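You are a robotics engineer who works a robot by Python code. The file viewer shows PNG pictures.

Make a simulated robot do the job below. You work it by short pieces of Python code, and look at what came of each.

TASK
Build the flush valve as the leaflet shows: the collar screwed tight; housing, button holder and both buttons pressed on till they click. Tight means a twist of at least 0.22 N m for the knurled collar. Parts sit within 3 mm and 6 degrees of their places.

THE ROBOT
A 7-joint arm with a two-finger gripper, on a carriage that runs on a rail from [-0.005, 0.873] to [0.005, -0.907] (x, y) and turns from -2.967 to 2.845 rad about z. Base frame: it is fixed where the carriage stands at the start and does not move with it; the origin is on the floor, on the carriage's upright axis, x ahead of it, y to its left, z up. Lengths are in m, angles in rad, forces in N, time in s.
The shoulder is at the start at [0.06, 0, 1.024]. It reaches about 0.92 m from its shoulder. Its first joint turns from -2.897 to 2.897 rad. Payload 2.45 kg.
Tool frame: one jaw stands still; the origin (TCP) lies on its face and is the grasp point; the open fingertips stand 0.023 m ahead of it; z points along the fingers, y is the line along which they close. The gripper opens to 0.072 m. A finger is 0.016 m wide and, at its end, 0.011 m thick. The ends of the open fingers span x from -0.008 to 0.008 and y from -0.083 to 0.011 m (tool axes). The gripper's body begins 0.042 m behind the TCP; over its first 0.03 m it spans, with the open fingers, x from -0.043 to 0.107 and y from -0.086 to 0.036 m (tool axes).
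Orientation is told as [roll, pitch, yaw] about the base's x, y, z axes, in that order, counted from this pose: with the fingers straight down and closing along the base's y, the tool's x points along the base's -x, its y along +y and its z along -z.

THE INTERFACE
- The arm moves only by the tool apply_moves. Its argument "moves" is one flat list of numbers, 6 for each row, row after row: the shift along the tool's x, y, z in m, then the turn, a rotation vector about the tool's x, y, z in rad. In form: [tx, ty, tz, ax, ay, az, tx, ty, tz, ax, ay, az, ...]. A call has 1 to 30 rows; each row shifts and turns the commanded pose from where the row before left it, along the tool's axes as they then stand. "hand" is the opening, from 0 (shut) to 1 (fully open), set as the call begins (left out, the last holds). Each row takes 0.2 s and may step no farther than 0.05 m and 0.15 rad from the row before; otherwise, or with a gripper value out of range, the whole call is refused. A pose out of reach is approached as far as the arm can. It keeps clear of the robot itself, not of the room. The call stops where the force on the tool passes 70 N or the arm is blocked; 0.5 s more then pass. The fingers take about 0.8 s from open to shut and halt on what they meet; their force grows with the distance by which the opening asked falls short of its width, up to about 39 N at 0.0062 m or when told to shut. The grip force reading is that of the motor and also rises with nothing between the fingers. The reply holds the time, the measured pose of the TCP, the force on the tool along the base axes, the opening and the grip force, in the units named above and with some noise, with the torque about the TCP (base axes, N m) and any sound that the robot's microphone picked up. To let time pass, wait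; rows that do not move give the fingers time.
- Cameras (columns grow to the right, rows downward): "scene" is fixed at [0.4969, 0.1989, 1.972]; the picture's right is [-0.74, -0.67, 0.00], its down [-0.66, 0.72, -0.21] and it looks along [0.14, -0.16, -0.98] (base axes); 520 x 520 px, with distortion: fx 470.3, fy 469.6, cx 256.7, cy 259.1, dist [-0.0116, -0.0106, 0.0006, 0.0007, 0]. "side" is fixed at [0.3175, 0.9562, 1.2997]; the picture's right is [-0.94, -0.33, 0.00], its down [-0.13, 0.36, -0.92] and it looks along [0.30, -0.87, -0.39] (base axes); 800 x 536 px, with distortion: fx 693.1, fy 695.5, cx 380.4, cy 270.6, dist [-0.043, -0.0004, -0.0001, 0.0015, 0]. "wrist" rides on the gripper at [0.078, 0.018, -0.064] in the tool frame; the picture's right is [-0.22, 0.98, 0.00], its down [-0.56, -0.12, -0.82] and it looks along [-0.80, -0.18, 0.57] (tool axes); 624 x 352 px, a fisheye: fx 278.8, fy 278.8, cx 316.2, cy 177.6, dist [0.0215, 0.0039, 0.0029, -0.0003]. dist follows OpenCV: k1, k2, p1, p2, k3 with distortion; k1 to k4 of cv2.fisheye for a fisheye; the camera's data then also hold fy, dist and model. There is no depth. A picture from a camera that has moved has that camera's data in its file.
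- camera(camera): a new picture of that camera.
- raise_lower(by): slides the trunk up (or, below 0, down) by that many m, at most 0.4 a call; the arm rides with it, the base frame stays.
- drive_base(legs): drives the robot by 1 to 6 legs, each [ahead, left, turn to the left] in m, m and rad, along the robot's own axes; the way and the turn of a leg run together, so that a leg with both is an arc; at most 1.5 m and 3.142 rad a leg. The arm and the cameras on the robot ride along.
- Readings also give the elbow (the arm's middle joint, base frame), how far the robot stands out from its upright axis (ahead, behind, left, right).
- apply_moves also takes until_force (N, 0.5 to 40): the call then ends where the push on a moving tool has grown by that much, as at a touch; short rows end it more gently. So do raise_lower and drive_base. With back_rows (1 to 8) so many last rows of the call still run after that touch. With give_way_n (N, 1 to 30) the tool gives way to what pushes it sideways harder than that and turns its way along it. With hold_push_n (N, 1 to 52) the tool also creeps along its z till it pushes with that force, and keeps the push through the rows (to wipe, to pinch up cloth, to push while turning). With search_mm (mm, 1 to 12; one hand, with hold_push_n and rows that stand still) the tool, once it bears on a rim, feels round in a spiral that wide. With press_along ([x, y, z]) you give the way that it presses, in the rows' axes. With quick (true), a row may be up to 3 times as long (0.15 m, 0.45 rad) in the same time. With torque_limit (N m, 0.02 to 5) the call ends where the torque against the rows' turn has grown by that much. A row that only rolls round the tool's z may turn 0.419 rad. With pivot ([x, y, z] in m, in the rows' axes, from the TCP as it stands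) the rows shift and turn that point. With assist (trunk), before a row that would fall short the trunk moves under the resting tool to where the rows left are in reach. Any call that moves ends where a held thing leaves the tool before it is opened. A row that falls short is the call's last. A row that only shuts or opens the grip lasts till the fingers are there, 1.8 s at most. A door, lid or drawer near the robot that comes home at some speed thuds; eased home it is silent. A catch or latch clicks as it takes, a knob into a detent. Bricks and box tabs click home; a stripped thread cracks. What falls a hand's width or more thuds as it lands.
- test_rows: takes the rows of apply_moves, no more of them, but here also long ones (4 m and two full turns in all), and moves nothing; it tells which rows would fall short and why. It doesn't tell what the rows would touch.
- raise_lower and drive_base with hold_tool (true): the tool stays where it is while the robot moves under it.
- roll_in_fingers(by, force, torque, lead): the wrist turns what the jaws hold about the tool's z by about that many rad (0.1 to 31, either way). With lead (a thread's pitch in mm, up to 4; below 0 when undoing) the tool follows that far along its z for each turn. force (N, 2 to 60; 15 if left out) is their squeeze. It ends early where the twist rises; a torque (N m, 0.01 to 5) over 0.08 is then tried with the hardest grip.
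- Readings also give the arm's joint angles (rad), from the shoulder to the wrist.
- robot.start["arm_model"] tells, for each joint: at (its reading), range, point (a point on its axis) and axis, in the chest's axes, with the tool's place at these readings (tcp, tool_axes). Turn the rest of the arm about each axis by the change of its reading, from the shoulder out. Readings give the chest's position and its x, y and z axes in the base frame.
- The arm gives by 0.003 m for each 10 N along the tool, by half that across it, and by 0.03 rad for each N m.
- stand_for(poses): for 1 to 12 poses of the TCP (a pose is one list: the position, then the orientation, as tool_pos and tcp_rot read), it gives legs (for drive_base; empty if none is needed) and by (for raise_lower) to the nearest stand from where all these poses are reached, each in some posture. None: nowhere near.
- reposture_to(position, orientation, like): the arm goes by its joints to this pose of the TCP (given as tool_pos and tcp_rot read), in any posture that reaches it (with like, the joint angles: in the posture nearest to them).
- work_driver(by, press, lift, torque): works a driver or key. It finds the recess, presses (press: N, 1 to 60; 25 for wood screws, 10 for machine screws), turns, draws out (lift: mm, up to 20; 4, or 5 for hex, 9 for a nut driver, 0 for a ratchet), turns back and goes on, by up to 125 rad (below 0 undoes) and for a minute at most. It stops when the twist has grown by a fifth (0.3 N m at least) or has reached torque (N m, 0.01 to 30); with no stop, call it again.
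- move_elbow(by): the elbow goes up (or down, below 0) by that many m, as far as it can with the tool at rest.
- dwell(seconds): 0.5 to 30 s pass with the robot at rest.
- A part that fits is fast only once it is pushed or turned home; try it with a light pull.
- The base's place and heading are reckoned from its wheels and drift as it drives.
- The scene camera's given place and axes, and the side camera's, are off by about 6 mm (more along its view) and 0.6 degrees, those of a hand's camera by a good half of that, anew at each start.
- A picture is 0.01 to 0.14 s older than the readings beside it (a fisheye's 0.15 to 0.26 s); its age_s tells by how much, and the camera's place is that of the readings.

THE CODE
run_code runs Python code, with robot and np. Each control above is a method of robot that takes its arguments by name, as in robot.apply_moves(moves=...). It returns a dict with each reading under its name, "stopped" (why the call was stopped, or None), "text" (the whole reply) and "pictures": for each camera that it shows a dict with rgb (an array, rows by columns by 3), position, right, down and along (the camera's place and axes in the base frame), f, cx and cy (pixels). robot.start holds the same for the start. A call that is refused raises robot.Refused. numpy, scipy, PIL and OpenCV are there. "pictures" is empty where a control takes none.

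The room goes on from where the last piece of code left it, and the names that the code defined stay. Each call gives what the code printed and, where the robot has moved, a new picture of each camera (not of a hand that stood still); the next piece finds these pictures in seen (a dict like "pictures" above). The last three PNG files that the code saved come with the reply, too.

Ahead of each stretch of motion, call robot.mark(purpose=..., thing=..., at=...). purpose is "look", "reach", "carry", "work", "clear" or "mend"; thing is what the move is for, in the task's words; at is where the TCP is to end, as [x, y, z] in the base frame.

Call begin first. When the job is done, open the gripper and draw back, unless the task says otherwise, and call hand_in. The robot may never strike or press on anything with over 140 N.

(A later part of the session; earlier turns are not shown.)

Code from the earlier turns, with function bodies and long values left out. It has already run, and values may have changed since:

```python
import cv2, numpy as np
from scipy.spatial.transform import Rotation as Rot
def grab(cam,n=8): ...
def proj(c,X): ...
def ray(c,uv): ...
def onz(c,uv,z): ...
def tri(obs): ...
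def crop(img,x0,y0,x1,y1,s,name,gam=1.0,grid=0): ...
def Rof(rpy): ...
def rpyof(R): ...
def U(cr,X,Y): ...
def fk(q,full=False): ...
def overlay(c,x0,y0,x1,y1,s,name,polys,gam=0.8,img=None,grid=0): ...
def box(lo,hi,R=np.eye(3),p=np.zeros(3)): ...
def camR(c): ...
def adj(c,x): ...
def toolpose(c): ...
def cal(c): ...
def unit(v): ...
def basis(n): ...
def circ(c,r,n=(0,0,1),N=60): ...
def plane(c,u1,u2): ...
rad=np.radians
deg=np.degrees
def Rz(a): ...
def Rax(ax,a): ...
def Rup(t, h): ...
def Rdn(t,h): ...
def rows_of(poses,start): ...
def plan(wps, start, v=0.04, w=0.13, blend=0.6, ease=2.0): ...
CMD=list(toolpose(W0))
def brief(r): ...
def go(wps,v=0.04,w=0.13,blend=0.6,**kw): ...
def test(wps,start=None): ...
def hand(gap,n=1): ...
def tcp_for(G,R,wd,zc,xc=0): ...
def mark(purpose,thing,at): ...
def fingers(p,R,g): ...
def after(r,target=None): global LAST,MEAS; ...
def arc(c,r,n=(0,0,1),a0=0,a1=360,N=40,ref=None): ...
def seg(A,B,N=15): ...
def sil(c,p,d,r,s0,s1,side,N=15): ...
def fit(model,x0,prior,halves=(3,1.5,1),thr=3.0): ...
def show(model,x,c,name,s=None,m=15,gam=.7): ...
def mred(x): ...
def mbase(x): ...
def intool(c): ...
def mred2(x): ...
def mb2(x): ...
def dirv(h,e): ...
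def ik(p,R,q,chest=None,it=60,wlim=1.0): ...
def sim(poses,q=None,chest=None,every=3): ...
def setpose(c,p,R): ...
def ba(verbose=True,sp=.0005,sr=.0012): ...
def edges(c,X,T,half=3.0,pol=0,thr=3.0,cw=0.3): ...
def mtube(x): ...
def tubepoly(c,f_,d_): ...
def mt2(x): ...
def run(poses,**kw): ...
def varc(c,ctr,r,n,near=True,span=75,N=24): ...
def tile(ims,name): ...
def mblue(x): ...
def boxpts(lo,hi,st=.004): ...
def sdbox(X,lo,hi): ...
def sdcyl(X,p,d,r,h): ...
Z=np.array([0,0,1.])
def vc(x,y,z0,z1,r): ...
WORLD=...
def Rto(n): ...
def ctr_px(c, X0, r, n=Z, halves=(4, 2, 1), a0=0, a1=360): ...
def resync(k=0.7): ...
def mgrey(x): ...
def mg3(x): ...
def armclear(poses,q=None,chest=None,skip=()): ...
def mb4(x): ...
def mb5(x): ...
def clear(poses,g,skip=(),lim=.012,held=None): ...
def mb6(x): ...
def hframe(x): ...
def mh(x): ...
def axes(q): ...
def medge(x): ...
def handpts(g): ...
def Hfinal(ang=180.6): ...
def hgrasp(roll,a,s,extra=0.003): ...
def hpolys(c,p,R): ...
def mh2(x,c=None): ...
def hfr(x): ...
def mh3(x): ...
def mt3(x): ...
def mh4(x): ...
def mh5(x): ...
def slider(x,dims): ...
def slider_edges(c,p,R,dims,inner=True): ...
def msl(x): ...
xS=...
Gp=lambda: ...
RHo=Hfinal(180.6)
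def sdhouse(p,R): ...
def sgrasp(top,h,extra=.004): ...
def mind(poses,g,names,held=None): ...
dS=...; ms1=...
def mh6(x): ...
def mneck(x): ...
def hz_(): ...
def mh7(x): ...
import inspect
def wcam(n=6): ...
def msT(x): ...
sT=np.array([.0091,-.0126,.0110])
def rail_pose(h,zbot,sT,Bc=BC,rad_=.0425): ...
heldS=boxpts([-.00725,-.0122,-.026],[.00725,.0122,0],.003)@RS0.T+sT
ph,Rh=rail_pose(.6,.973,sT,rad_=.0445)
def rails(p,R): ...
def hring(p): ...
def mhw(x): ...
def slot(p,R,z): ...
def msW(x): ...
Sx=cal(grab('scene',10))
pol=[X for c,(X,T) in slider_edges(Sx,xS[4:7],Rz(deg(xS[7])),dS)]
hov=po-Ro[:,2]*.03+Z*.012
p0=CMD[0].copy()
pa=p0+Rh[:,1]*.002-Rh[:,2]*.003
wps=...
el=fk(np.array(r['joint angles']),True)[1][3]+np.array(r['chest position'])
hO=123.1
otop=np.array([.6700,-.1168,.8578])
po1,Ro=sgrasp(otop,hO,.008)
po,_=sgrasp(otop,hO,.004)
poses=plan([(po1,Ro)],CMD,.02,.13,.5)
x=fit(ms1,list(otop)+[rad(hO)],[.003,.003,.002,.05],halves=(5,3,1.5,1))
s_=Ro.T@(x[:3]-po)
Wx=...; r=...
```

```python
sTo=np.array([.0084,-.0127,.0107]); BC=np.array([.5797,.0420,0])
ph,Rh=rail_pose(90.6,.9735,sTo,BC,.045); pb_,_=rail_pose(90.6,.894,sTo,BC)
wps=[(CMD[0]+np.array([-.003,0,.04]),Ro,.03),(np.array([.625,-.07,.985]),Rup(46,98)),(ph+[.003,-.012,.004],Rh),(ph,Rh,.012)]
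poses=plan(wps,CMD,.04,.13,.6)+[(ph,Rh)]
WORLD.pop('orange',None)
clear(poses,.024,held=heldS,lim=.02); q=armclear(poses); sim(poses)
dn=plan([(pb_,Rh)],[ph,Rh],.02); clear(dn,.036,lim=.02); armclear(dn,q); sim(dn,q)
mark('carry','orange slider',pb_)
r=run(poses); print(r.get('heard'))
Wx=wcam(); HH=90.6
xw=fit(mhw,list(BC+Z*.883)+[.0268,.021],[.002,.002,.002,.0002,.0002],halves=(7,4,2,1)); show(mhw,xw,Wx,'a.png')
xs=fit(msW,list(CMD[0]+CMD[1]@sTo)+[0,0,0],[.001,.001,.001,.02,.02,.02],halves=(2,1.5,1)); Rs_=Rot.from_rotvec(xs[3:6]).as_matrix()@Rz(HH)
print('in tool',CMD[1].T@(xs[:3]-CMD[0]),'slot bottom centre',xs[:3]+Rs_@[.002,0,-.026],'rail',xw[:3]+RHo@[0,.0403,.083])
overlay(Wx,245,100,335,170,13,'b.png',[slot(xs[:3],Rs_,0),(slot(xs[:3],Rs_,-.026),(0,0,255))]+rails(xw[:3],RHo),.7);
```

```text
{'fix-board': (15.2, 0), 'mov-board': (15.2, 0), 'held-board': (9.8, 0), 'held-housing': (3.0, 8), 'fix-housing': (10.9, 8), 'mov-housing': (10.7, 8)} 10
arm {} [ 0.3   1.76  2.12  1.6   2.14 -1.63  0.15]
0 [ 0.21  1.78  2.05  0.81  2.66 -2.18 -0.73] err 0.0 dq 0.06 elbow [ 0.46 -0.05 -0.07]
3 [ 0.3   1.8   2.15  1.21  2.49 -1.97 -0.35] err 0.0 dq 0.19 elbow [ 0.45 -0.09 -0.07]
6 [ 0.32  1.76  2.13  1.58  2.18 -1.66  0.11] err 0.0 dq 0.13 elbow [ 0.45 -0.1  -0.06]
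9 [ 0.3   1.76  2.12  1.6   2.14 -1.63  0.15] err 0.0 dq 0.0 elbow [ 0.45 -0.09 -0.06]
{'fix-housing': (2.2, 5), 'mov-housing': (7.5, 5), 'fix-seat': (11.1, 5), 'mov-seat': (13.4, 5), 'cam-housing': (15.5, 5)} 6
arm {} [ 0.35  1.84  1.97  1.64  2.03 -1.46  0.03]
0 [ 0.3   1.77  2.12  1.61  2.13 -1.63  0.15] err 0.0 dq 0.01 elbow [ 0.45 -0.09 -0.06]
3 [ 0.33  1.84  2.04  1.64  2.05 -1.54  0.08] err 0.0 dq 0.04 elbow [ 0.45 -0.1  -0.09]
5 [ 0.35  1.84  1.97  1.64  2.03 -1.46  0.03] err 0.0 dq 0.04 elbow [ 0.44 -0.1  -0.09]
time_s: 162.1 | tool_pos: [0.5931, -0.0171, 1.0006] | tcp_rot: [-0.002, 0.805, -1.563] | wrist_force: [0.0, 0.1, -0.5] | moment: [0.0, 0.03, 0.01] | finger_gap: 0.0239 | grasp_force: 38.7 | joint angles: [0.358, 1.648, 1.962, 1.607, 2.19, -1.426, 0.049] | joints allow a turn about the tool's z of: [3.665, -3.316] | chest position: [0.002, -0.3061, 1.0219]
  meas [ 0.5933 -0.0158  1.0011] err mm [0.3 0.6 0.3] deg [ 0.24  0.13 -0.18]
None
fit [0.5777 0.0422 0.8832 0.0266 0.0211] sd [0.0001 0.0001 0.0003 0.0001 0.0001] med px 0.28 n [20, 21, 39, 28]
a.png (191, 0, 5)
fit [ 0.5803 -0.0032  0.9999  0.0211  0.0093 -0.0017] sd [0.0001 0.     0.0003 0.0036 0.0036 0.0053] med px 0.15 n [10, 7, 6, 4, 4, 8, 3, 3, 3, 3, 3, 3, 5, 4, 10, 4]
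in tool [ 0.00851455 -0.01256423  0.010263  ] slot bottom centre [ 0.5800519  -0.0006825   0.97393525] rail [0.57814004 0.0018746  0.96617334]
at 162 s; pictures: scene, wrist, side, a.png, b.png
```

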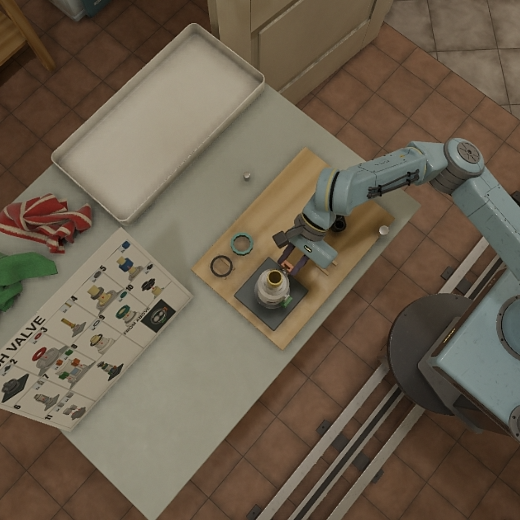

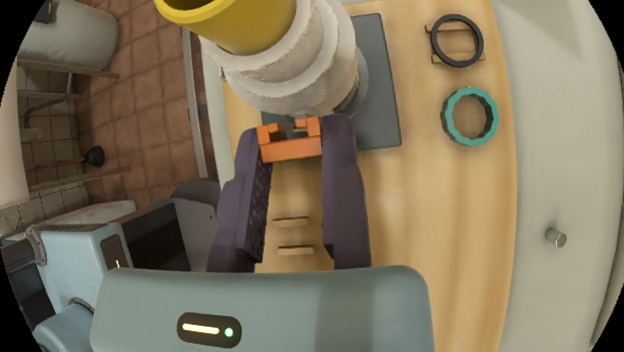

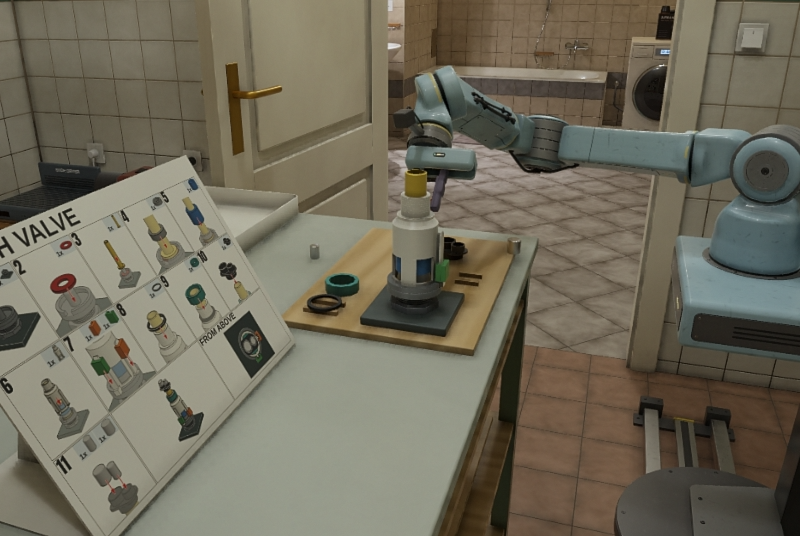

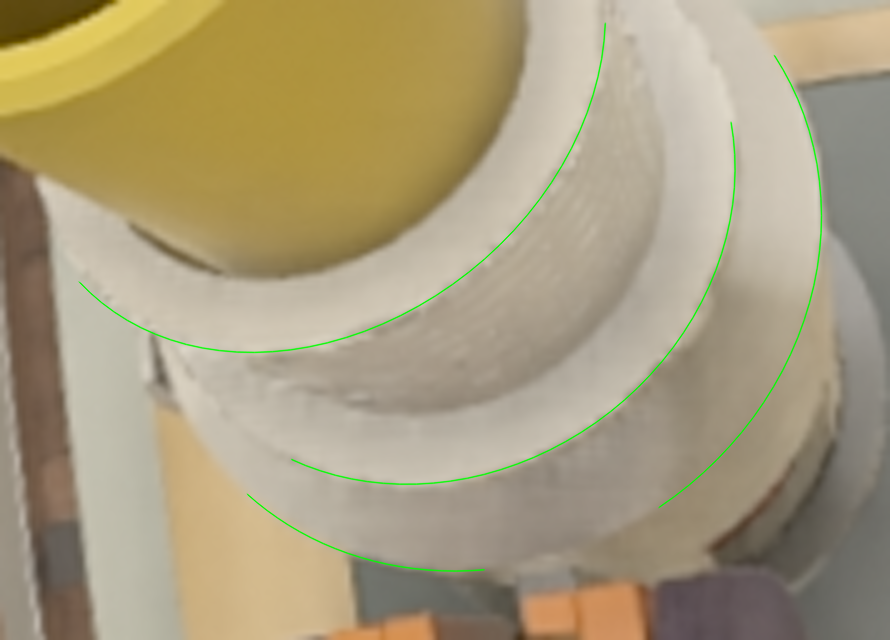

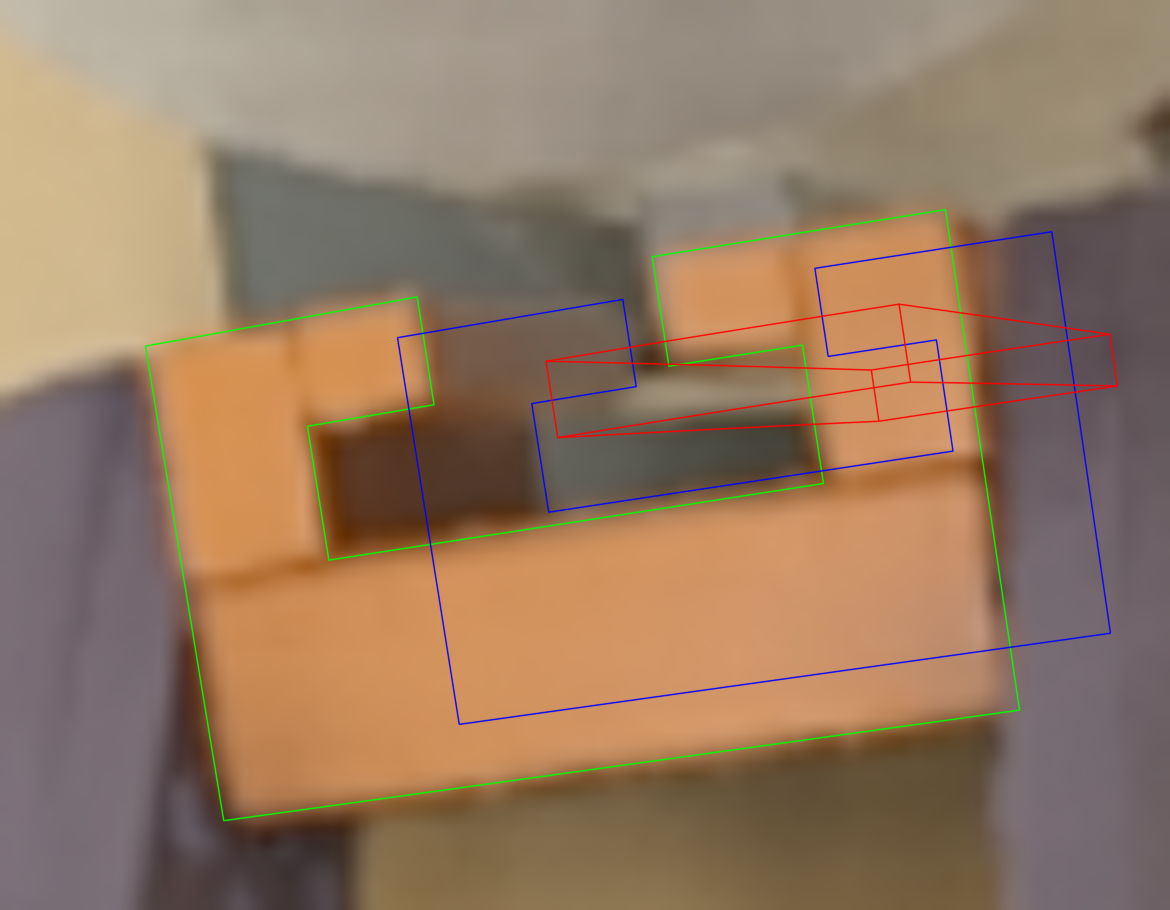

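```python
WH3=Wx
p1=CMD[0]+[-.0015,.0026,-.002]
r=run([(p1,Rh),(p1-Z*.003,Rh)]+[(p1-Z*(.003+.004*i),Rh) for i in range(1,7)],until_force=4); print(r.get('heard'),r['elbow'])
Wx=wcam(); crop(Wx,220,60,380,180,7,'b.png',.8);
```

```text
time_s: 164.2 | tool_pos: [0.5915, -0.0142, 0.9723] | tcp_rot: [-0.002, 0.805, -1.563] | wrist_force: [-0.6, -0.3, -0.7] | moment: [-0.03, -0.01, 0.01] | finger_gap: 0.0239 | grasp_force: 38.9 | joint angles: [0.36, 1.698, 1.941, 1.628, 2.136, -1.403, 0.038] | joints allow a turn about the tool's z of: [3.665, -3.316] | chest position: [0.002, -0.3062, 1.0215]
  meas [ 0.592  -0.0126  0.9729] err mm [0.5 1.2 1. ] deg [ 0.32  0.08 -0.05]
None [0.454, -0.4165, 0.9826]
at 164 s; pictures: scene, wrist, side, b.png
```

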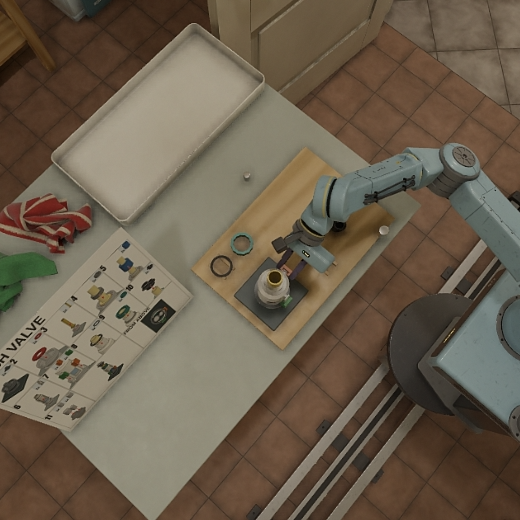

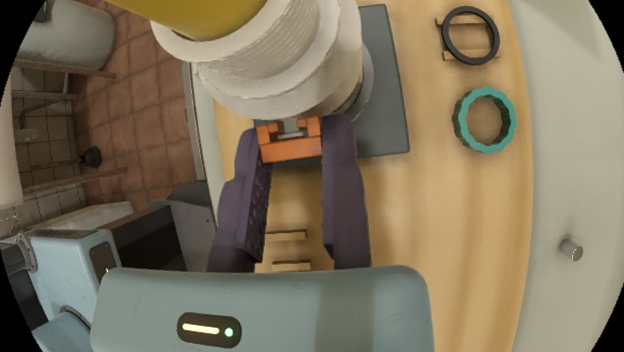

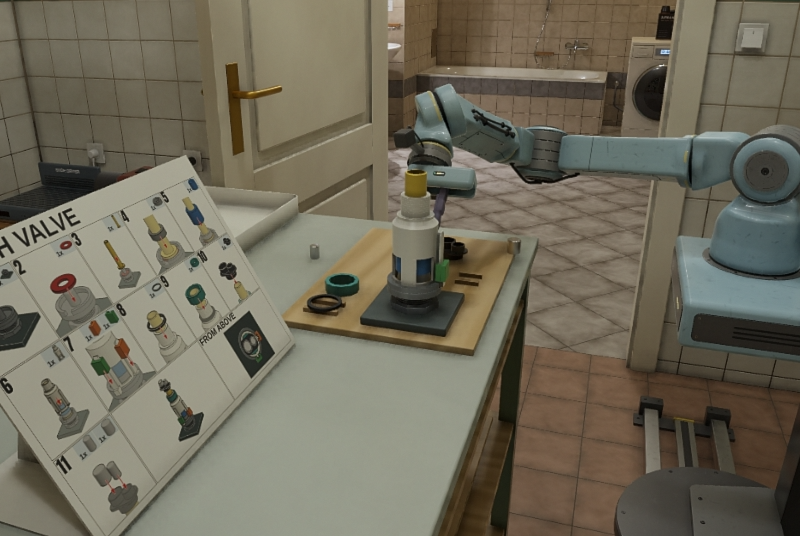

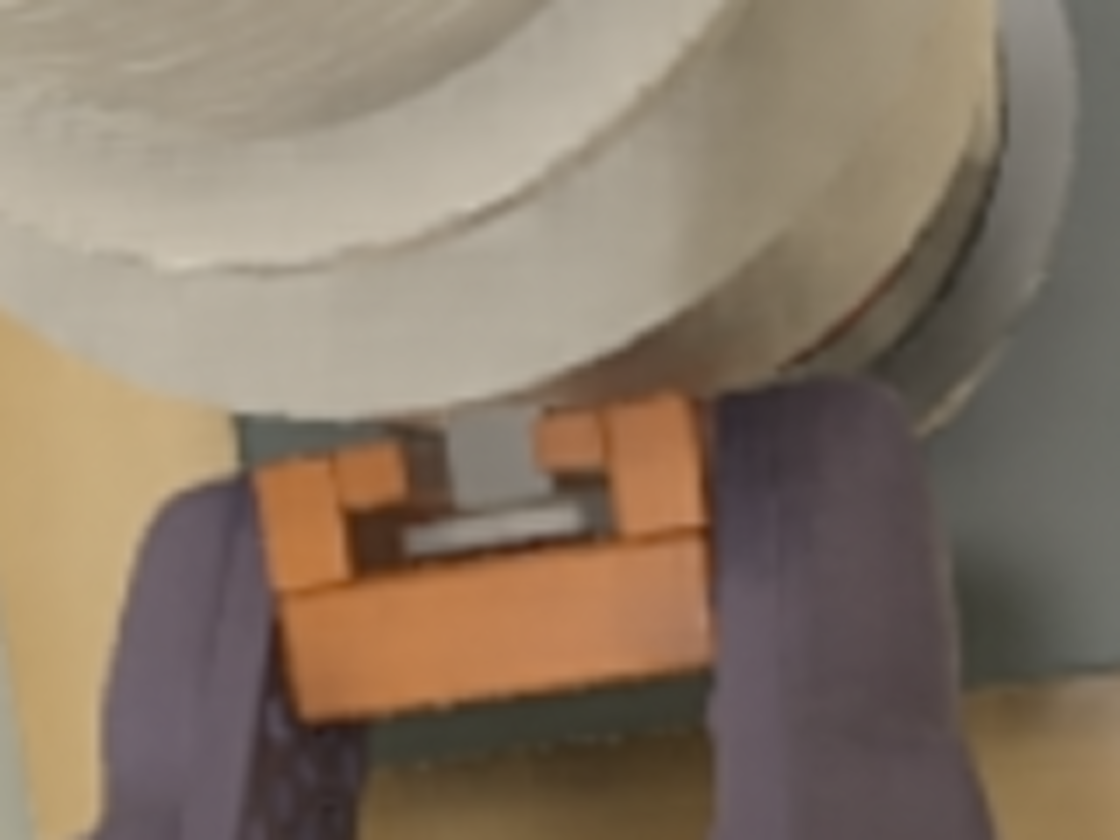

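```python
WH4=Wx
p1=CMD[0]+[0,-.0004,0]
ds=np.cumsum([.005]*9+[.003,.002,.002,.0015,.0015,.0015])
r=run([(p1-Z*d,Rh) for d in ds],until_force=3); print(r.get('heard'),p1[2]-MEAS[0][2],r['elbow'])
Wx=wcam(); Sx=cal(grab('scene',10)); Dx=cal(grab('side',10))
crop(Wx,220,60,380,180,7,'a.png',.8); crop(WH4,425,0,530,160,7,'b.png',.6); crop(Dx,295,265,375,325,14,'c.png',.6);
```

```text
time_s: 167.3 | tool_pos: [0.5915, -0.0154, 0.9213] | tcp_rot: [-0.002, 0.805, -1.563] | wrist_force: [0.7, 0.4, 0.3] | moment: [0.02, 0.04, 0.0] | finger_gap: 0.0239 | grasp_force: 39.0 | joint angles: [0.374, 1.787, 1.899, 1.651, 2.051, -1.365, -0.003] | joints allow a turn about the tool's z of: [3.84, -3.142] | chest position: [0.001, -0.3057, 1.0214] | stopped in row 13: the force on the tool changed by as much as was asked; the commanded pose now lies on the row's line, as far along as the tool got
  meas [ 0.591  -0.0123  0.9208] err mm [-0.5  1.9  5.4] deg [ 0.22  0.19 -0.11]
  STOP: stopped in row 13: the force on the tool changed by as much as was asked; the commanded pose now lies on the row's line, as far along as the tool got [ 0.591  -0.0123  0.9208]
  CMD [ 0.5915 -0.0142  0.921 ]
None 0.0511289059511032 [0.4445, -0.4201, 0.9477]
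at 167 s; pictures: scene, wrist, side, a.png, b.png, c.png
```

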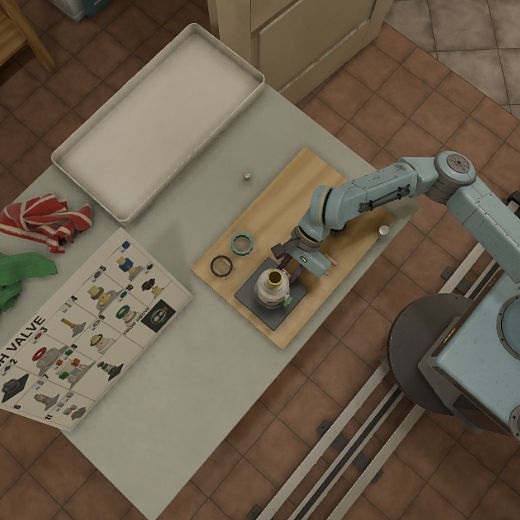

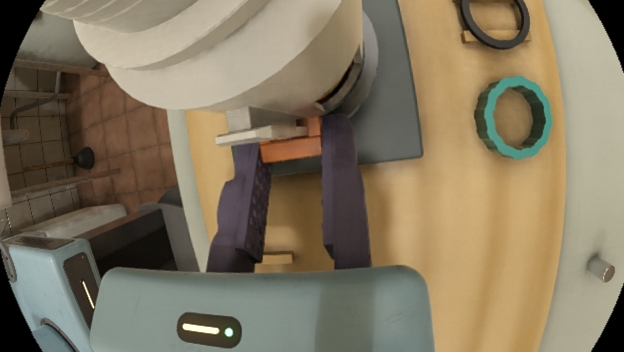

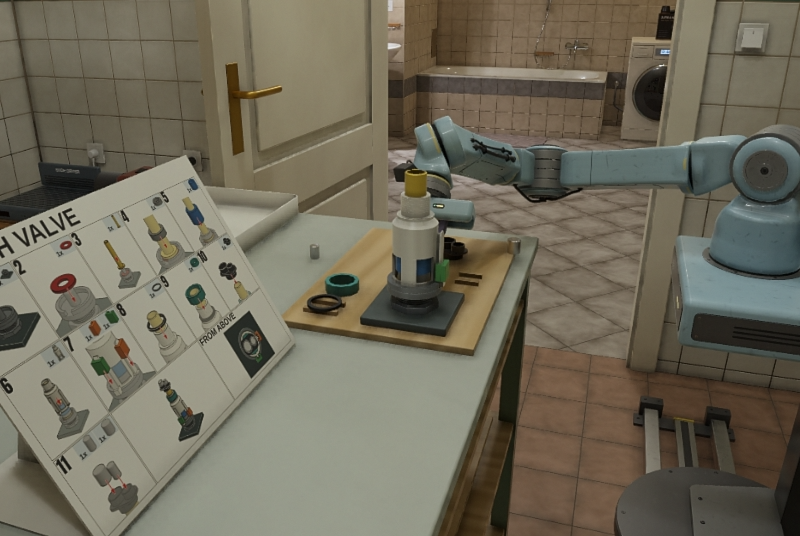

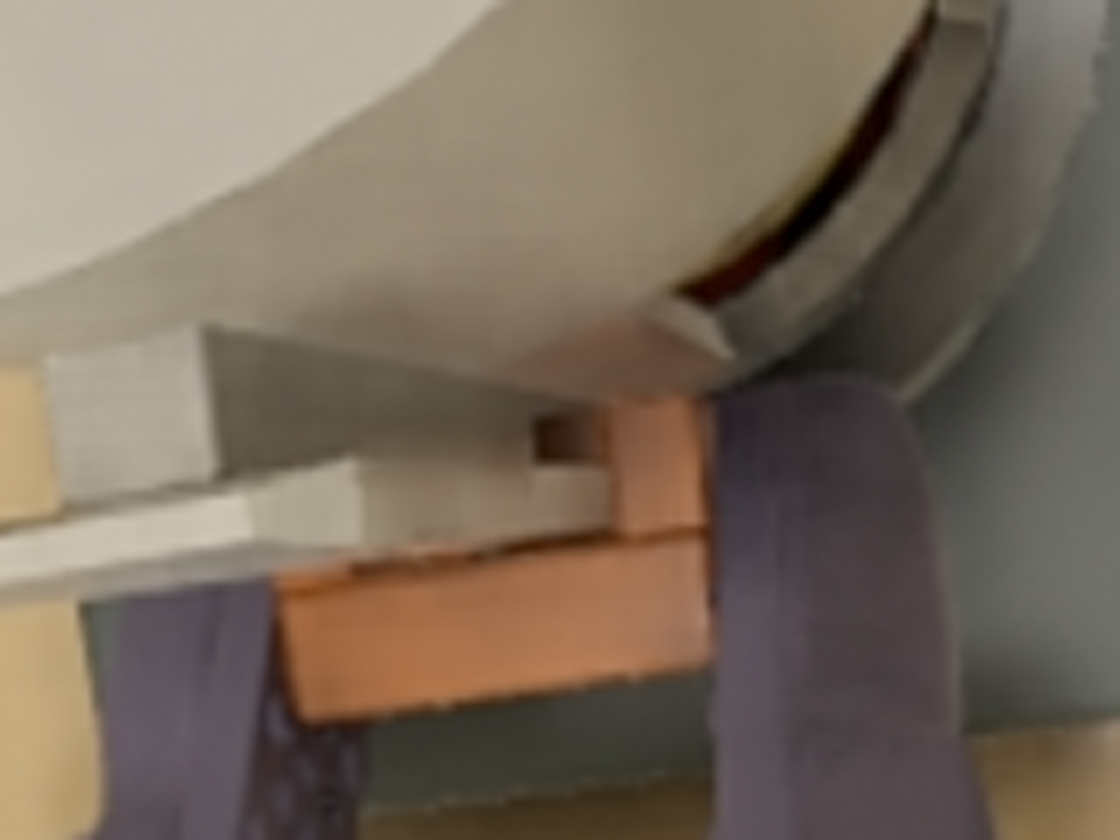

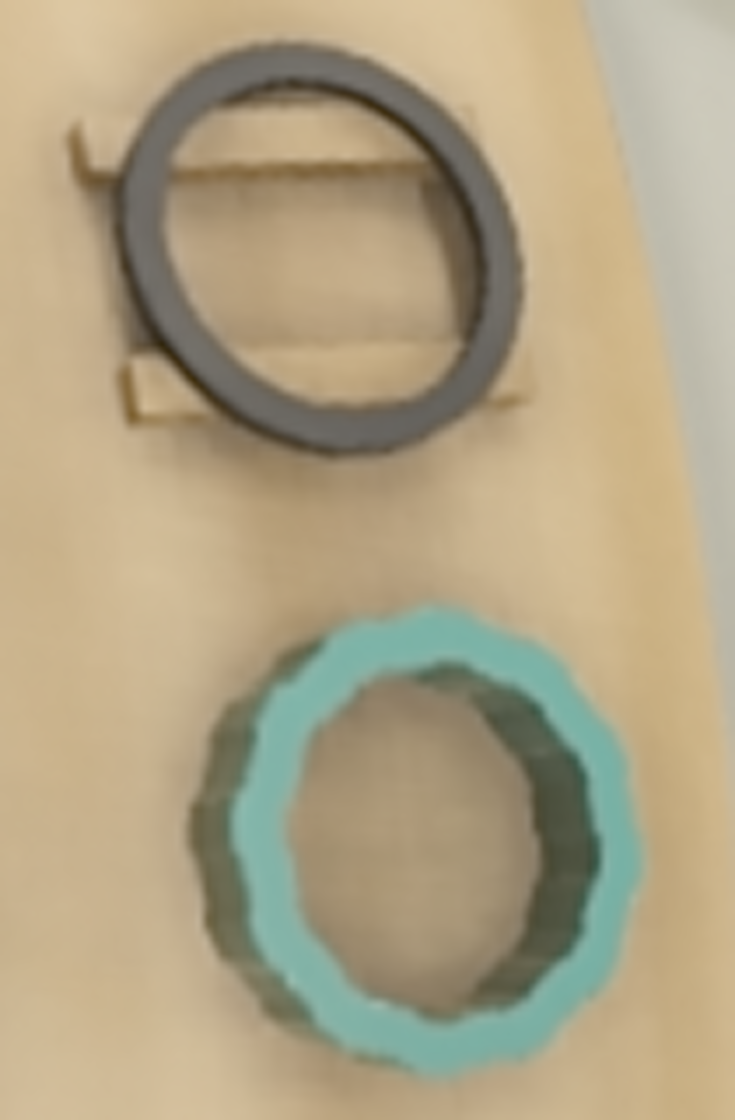

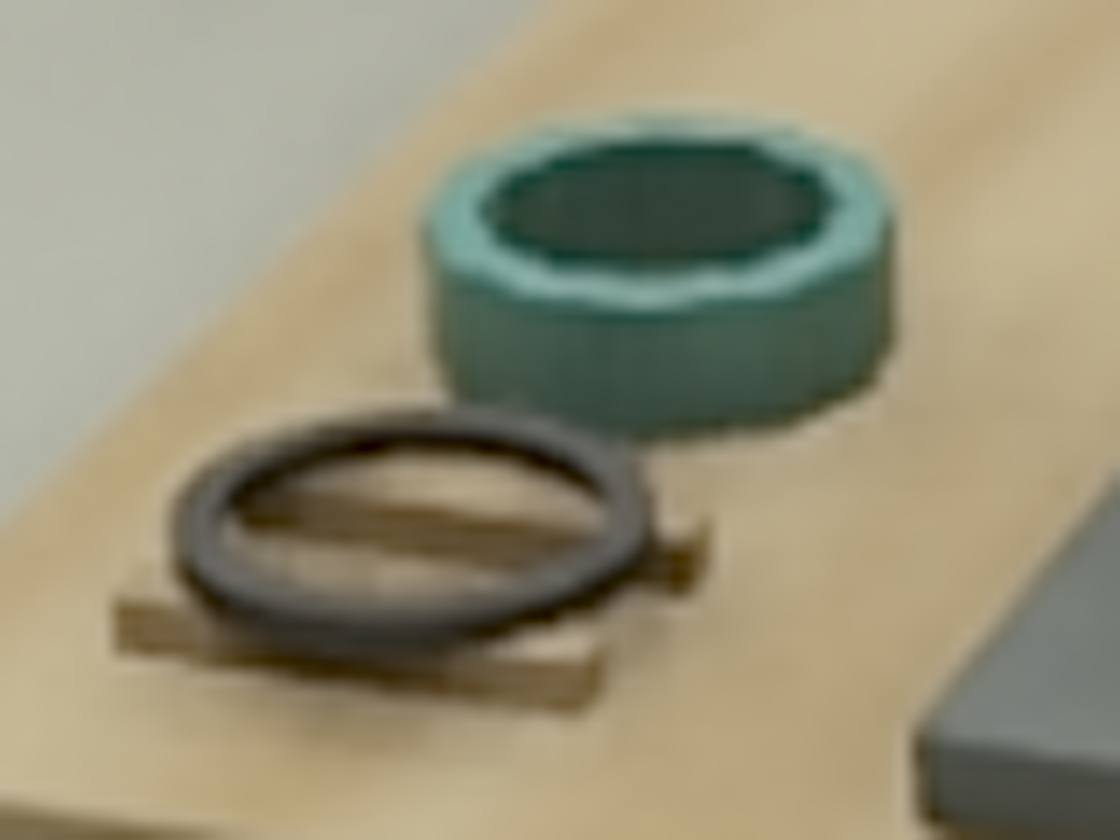

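```python
WH5=Wx
def mo(x):
    p=x[:3]; o=[]
    for c in (Sx,Dx): o+=[(c,arc(p,x[3],Z,190,330,25,ref=[1,0,0])),(c,arc(p,x[4],Z,50,170,25,ref=[1,0,0])),(c,arc(p-Z*x[5],x[3],Z,50,170,25,ref=[1,0,0])),(c,arc(p-Z*x[5],x[4],Z,240,340,25,ref=[1,0,0]))]
    q=p+[x[6],x[7],0]; c=WH3
    o+=[(c,arc(q,x[3],Z,-40,110,30,ref=[1,0,0])),(c,arc(q,x[4],Z,140,290,30,ref=[1,0,0])),(c,arc(q-Z*x[5],x[3],Z,150,280,30,ref=[1,0,0])),(c,arc(q-Z*x[5],x[4],Z,-30,100,30,ref=[1,0,0]))]
    return o
xo=fit(mo,[.7142,.0724,.842,.027,.022,.004,-.001,.001],[.002,.002,.002,.002,.002,.002,.003,.003],halves=(3,1.5,1))
def mc(x):
    p=x[:3]; o=[]
    for c in (Sx,Dx): o+=[(c,arc(p,x[3],Z,190,360,25,ref=[1,0,0])),(c,arc(p,x[4],Z,0,360,40,ref=[1,0,0])),(c,arc(p-Z*x[5],x[3],Z,120,190,25,ref=[1,0,0]))]
    q=p+[x[6],x[7],0]; c=WH5
    o+=[(c,arc(q,x[3],Z,0,360,90,ref=[1,0,0])),(c,arc(q,x[4],Z,0,360,90,ref=[1,0,0])),(c,arc(q-Z*x[5],x[3],Z,130,240,30,ref=[1,0,0])),(c,arc(q-Z*x[5],x[4],Z,-50,60,30,ref=[1,0,0]))]
    return o
xc=fit(mc,[.7146,-.0023,.8497,.027,.021,.018,-.001,.001],[.002,.002,.002,.002,.002,.002,.003,.003],halves=(3,1.5,1.2))
show(mo,xo,WH3,'a.png'); show(mc,xc,WH5,'b.png')
q=xc[:3]+[xc[6],xc[7],0]
for rr in (xc[3],xc[4]):
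    X,T=arc(q,rr,Z,0,358,180,ref=[1,0,0]); u,n,ok=edges(WH5,X,T,2.0); P3=np.array([onz(WH5,a,q[2]) for a in u]).reshape(-1,3); rho=np.linalg.norm(P3[:,:2]-q[:2],axis=1); th=rad(np.arange(180)*2)
    print(np.percentile(rho[ok],[5,50,95]).round(4),[(k,round(abs(np.mean(((rho-np.median(rho))*np.exp(1j*k*th))[ok]))*2e3,2),round(deg(np.angle(np.mean(((rho-np.median(rho))*np.exp(1j*k*th))[ok])))/k,1)) for k in (10,12,14,16,24)])
```

```text
fit [ 0.7145  0.0725  0.8422  0.0275  0.0213  0.0014 -0.0016  0.0018] sd [0.0002 0.0002 0.0003 0.0001 0.0001 0.0003 0.0002 0.0002] med px 0.16 n [25, 25, 25, 25, 16, 16, 24, 25, 30, 29, 29, 29]
fit [ 0.7151 -0.0026  0.8494  0.0276  0.0212  0.0169 -0.0005  0.0003] sd [0.0001 0.0002 0.0002 0.0001 0.0001 0.0002 0.0001 0.0002] med px 0.32 n [20, 40, 21, 14, 39, 25, 86, 90, 30, 30]
a.png (414, 0, 11)
b.png (459, 60, 8)
[0.0266 0.0274 0.028 ] [(10, np.float64(0.02), np.float64(12.5)), (12, np.float64(0.59), np.float64(-8.8)), (14, np.float64(0.03), np.float64(1.0)), (16, np.float64(0.04), np.float64(-8.6)), (24, np.float64(0.05), np.float64(-0.3))]
[0.0207 0.0212 0.0217] [(10, np.float64(0.0), np.float64(4.4)), (12, np.float64(0.48), np.float64(-8.8)), (14, np.float64(0.02), np.float64(-6.4)), (16, np.float64(0.03), np.float64(-6.2)), (24, np.float64(0.03), np.float64(5.3))]
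at 167 s; pictures: a.png, b.png
```

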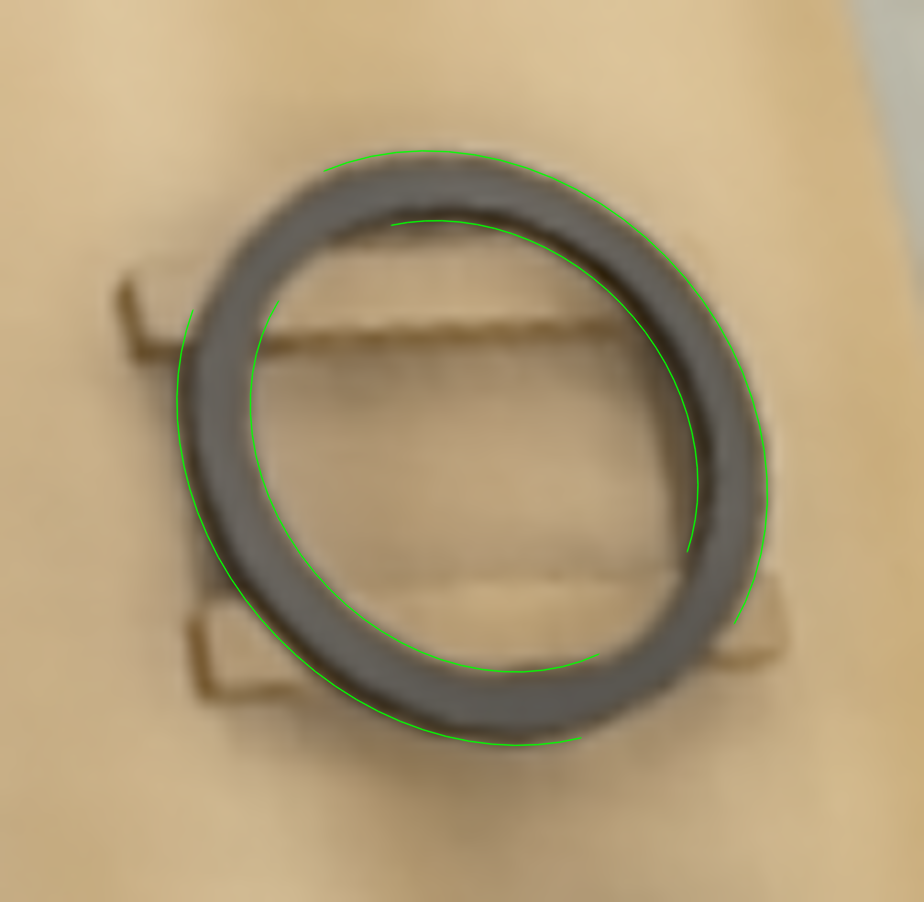

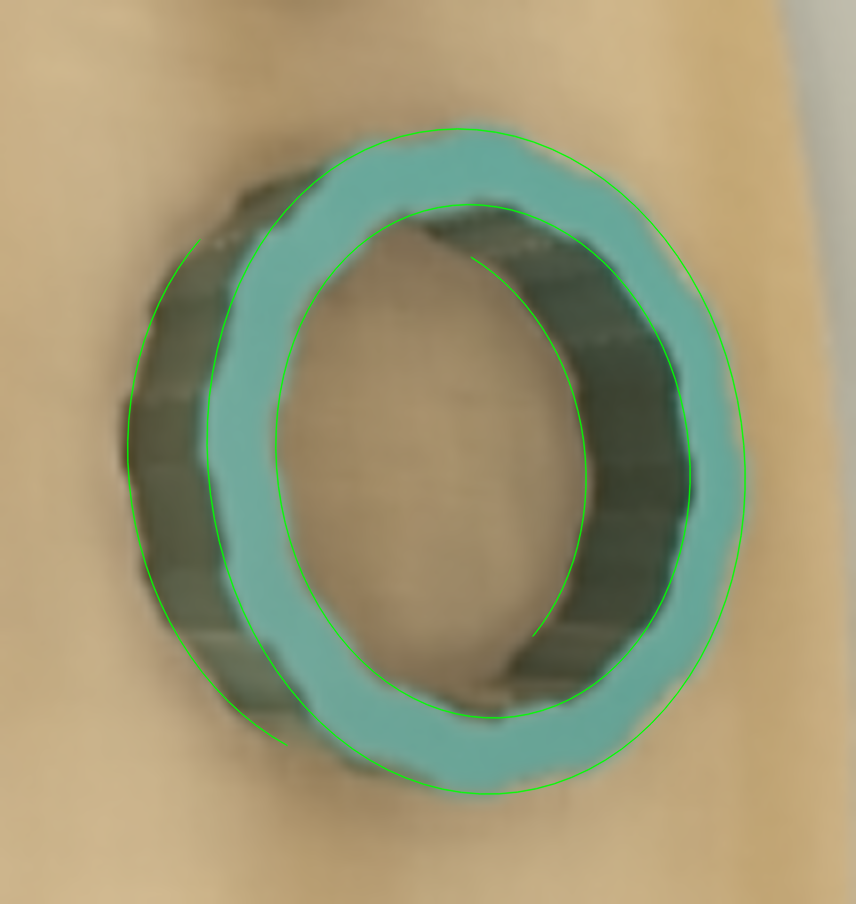

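```python
cr=(414,0,11)
for X,Y in [(130,270),(148,345),(200,618),(212,688),(770,575),(790,648),(620,320),(500,580)]:
    print((np.array(onz(WH3,U(cr,X,Y),.8394)).ravel()[:2]-xo[:2]-xo[6:8]).round(4))
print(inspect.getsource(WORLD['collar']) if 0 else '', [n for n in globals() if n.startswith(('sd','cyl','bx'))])
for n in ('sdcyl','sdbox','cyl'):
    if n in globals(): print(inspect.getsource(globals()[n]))
```

```text
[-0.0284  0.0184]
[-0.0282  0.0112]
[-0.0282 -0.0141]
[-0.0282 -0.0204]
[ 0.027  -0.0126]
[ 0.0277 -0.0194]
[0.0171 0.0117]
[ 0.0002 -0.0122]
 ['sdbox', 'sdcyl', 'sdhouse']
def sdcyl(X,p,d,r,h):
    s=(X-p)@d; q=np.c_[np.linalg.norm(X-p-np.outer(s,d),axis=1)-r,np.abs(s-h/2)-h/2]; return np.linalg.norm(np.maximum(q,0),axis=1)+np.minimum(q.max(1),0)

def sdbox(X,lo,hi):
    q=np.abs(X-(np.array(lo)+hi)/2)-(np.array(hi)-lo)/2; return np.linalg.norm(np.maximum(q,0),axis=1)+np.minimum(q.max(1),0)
at 167 s; pictures: none, as the robot has not moved
```

```python
OC=np.array([.7140,.0735,.8410])
WORLD['strips']=lambda X:np.minimum(sdbox(X,[.686,.0845,.83],[.7425,.0925,.8394]),sdbox(X,[.686,.0525,.83],[.7425,.0605,.8394]))
WORLD['green']=lambda X:sdbox(X,[.530,.029,.893],[.546,.054,.921]); WORLD['orange']=lambda X:sdbox(X,[.568,-.009,.893],[.593,.007,.921])
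hR=84; Rr=Rup(45,hR); pr=tcp_for(OC,Rr,.0536+.004,.0185,-.002)
clear([(pr,Rr)],.066,lim=.02)
p0=CMD[0].copy(); pa=p0+Rh[:,1]*.002-Rh[:,2]*.003
hov=pr+Z*.035+Rr[:,1]*.001
wps=[(pa-Rh[:,2]*.04,Rh,.03),(np.array([.68,-.035,.95]),Rup(45,87)),(np.array([.735,.02,.925]),Rr),(hov,Rr,.025)]
poses=[(pa,Rh)]+plan(wps,[pa,Rh],.04,.135,.6)+[(hov,Rr)]
clear(poses[:3],.038,lim=.02); clear(poses[3:],.066,lim=.02); q=armclear(poses); sim(poses+[(pr,Rr)]); test(wps+[(pr,Rr)])
for z in (1.06,1.02,.9965):
    pp=tcp_for([.58,.0413,z],Rr,.0536,.0185,-.002); clear([(pp,Rr)],.0536,lim=.02)
```

```text
{'fix-table': (14.0, 0), 'fix-board': (2.4, 0), 'fix-oring': (-3.7, 0), 'fix-strips': (2.3, 0), 'mov-table': (14.0, 0), 'mov-board': (2.4, 0), 'mov-plate': (16.1, 0), 'mov-oring': (5.7, 0), 'mov-strips': (8.6, 0), 'body-collar': (19.3, 0), 'block-collar': (8.3, 0)} 1
{'fix-seat': (13.8, 0), 'fix-housing': (4.6, 0), 'fix-orange': (0.3, 0), 'mov-seat': (16.7, 0), 'mov-housing': (10.3, 0), 'mov-orange': (12.5, 1), 'cam-housing': (18.1, 0)} 3
{'mov-housing': (11.2, 1), 'mov-orange': (15.3, 1)} 9
arm {} [-0.04  1.71  1.99  0.74  2.1  -1.38 -0.43]
0 [ 0.38  1.78  1.9   1.64  2.06 -1.37 -0.01] err 0.0 dq 0.01 elbow [ 0.44 -0.11 -0.07]
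3 [ 0.39  1.73  1.94  1.56  2.15 -1.43 -0.05] err 0.0 dq 0.08 elbow [ 0.45 -0.12 -0.05]
6 [ 0.17  1.7   1.97  1.08  2.14 -1.44 -0.25] err 0.0 dq 0.17 elbow [ 0.46 -0.03 -0.04]
9 [-0.02  1.71  1.99  0.77  2.11 -1.39 -0.41] err 0.0 dq 0.06 elbow [ 0.46  0.05 -0.04]
12 [-0.04  1.76  1.98  0.74  2.07 -1.34 -0.47] err 0.0 dq 0.05 elbow [ 0.46  0.05 -0.06]
every row is in reach
{'fix-tube': (11.9, 0), 'mov-tube': (11.6, 0)} 1
{'fix-tube': (11.8, 0), 'fix-housing': (5.8, 0), 'mov-tube': (11.4, 0), 'mov-housing': (5.8, 0)} 1
{'fix-tube': (11.8, 0), 'fix-housing': (0.1, 0), 'mov-tube': (11.4, 0), 'mov-housing': (0.1, 0), 'body-tube': (12.0, 0)} 1
at 167 s; pictures: scene, wrist, side
```

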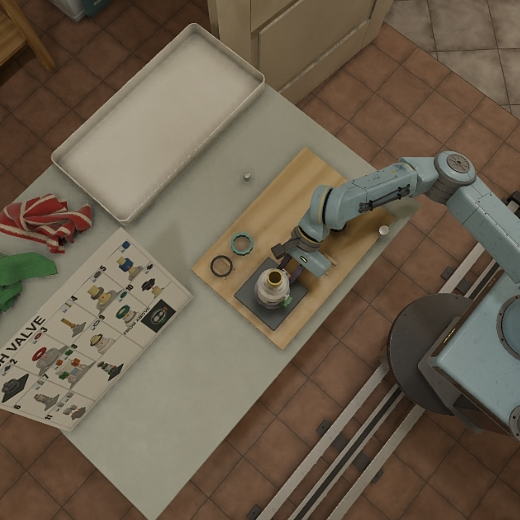

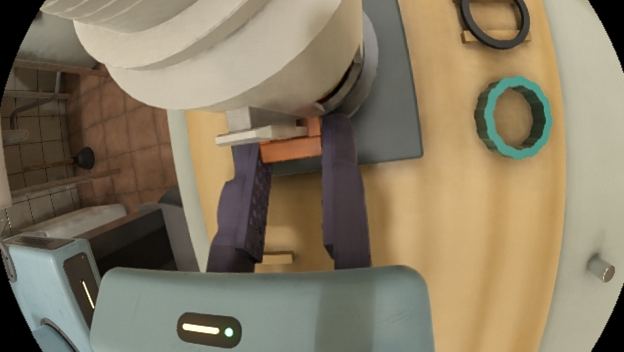

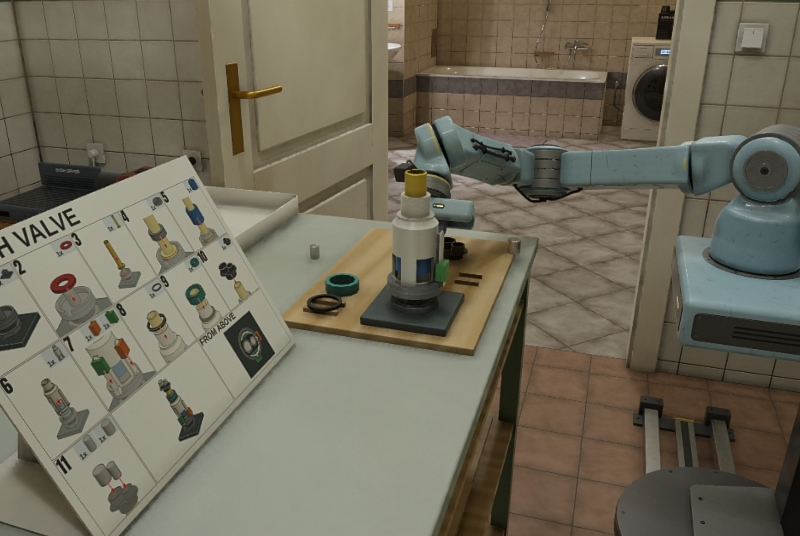

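```python
hR=86; Rr=Rup(45,hR); pr=tcp_for(OC,Rr,.0536+.004,.0185,-.002); hov=pr+Z*.03+Rr[:,1]*.002
wps=[(pa-Rh[:,2]*.045,Rh,.03),(np.array([.69,-.04,.95]),Rup(45,88)),(np.array([.738,.025,.92]),Rr),(hov,Rr,.025)]
poses=[(pa,Rh)]+plan(wps,[pa,Rh],.04,.135,.6)+[(hov,Rr)]
clear(poses[3:],.066,lim=.02)
mark('clear','orange slider',wps[0][0])
r=hand(.038); print(r.get('heard'))
r=run(poses[:3]); print(r.get('heard'))
mark('reach','O-ring',pr)
r=run(poses[3:],hand=.066/.072); print(r.get('heard'),r['elbow'])
def mo1(x):
    q=x[:3]; a=unit([x[3],x[4],1]); v=deg(np.arctan2(*(Wx['position']-q)[1::-1])); A=lambda z,r_,a0,a1:(Wx,arc(q+a*z,r_,a,v+a0,v+a1,30,ref=[1,0,0]))
    return [A(.0015,.0270,100,260),A(.0015,.0220,-80,80),A(-.0015,.0270,-70,70),A(-.0015,.0220,110,250)]
Wx=wcam(); x=fit(mo1,list(OC)+[0,0],[.003,.003,.002,.003,.003],halves=(5,3,1.5,1)); show(mo1,x,Wx,'a.png',m=40)
```

```text
{'mov-housing': (18.1, 1), 'fix-oring': (18.6, 7), 'mov-oring': (18.9, 7)} 9
time_s: 167.8 | tool_pos: [0.5918, -0.0154, 0.9213] | tcp_rot: [-0.002, 0.805, -1.563] | wrist_force: [0.1, 0.5, 0.8] | mean force: [0.63, 0.29, 0.44] | moment: [0.0, -0.03, -0.04] | finger_gap: 0.038 | grasp_force: 0.0 | joint angles: [0.374, 1.787, 1.899, 1.651, 2.051, -1.365, -0.003] | joints allow a turn about the tool's z of: [3.84, -3.142] | chest position: [0.0011, -0.3056, 1.0215]
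  meas [ 0.5914 -0.0124  0.9208] err mm [-0.1  1.8 -0.3] deg [ 0.21  0.17 -0.15]
None
time_s: 168.9 | tool_pos: [0.5974, -0.0374, 0.9447] | tcp_rot: [-0.002, 0.804, -1.563] | wrist_force: [0.7, -0.4, 0.0] | moment: [0.01, -0.02, -0.02] | finger_gap: 0.038 | grasp_force: 0.1 | joint angles: [0.414, 1.744, 1.913, 1.648, 2.126, -1.391, -0.019] | joints allow a turn about the tool's z of: [3.665, -3.142] | chest position: [0.0011, -0.3055, 1.0214]
  meas [ 0.5965 -0.0361  0.9453] err mm [-0.4  1.7  1.4] deg [ 0.2   0.11 -0.07]
None
time_s: 170.8 | tool_pos: [0.7443, 0.0607, 0.8851] | tcp_rot: [-0.005, 0.784, -1.644] | wrist_force: [0.0, 0.2, 0.1] | moment: [0.03, 0.01, 0.0] | finger_gap: 0.0663 | grasp_force: 0.1 | joint angles: [-0.073, 1.709, 1.995, 0.675, 2.145, -1.408, -0.489] | joints allow a turn about the tool's z of: [3.665, -2.618] | chest position: [0.001, -0.3056, 1.0213]
  meas [0.7438 0.0613 0.8862] err mm [-0.1  1.6  0.8] deg [ 0.08  0.21 -0.03]
None [0.4621, -0.2431, 0.9834]
fit [ 0.7129  0.0734  0.8405 -0.0271  0.0002] sd [0.0001 0.0001 0.0004 0.0106 0.0029] med px 0.28 n [30, 26, 17, 19]
a.png (190, 54, 5)
at 171 s; pictures: scene, wrist, side, a.png
```

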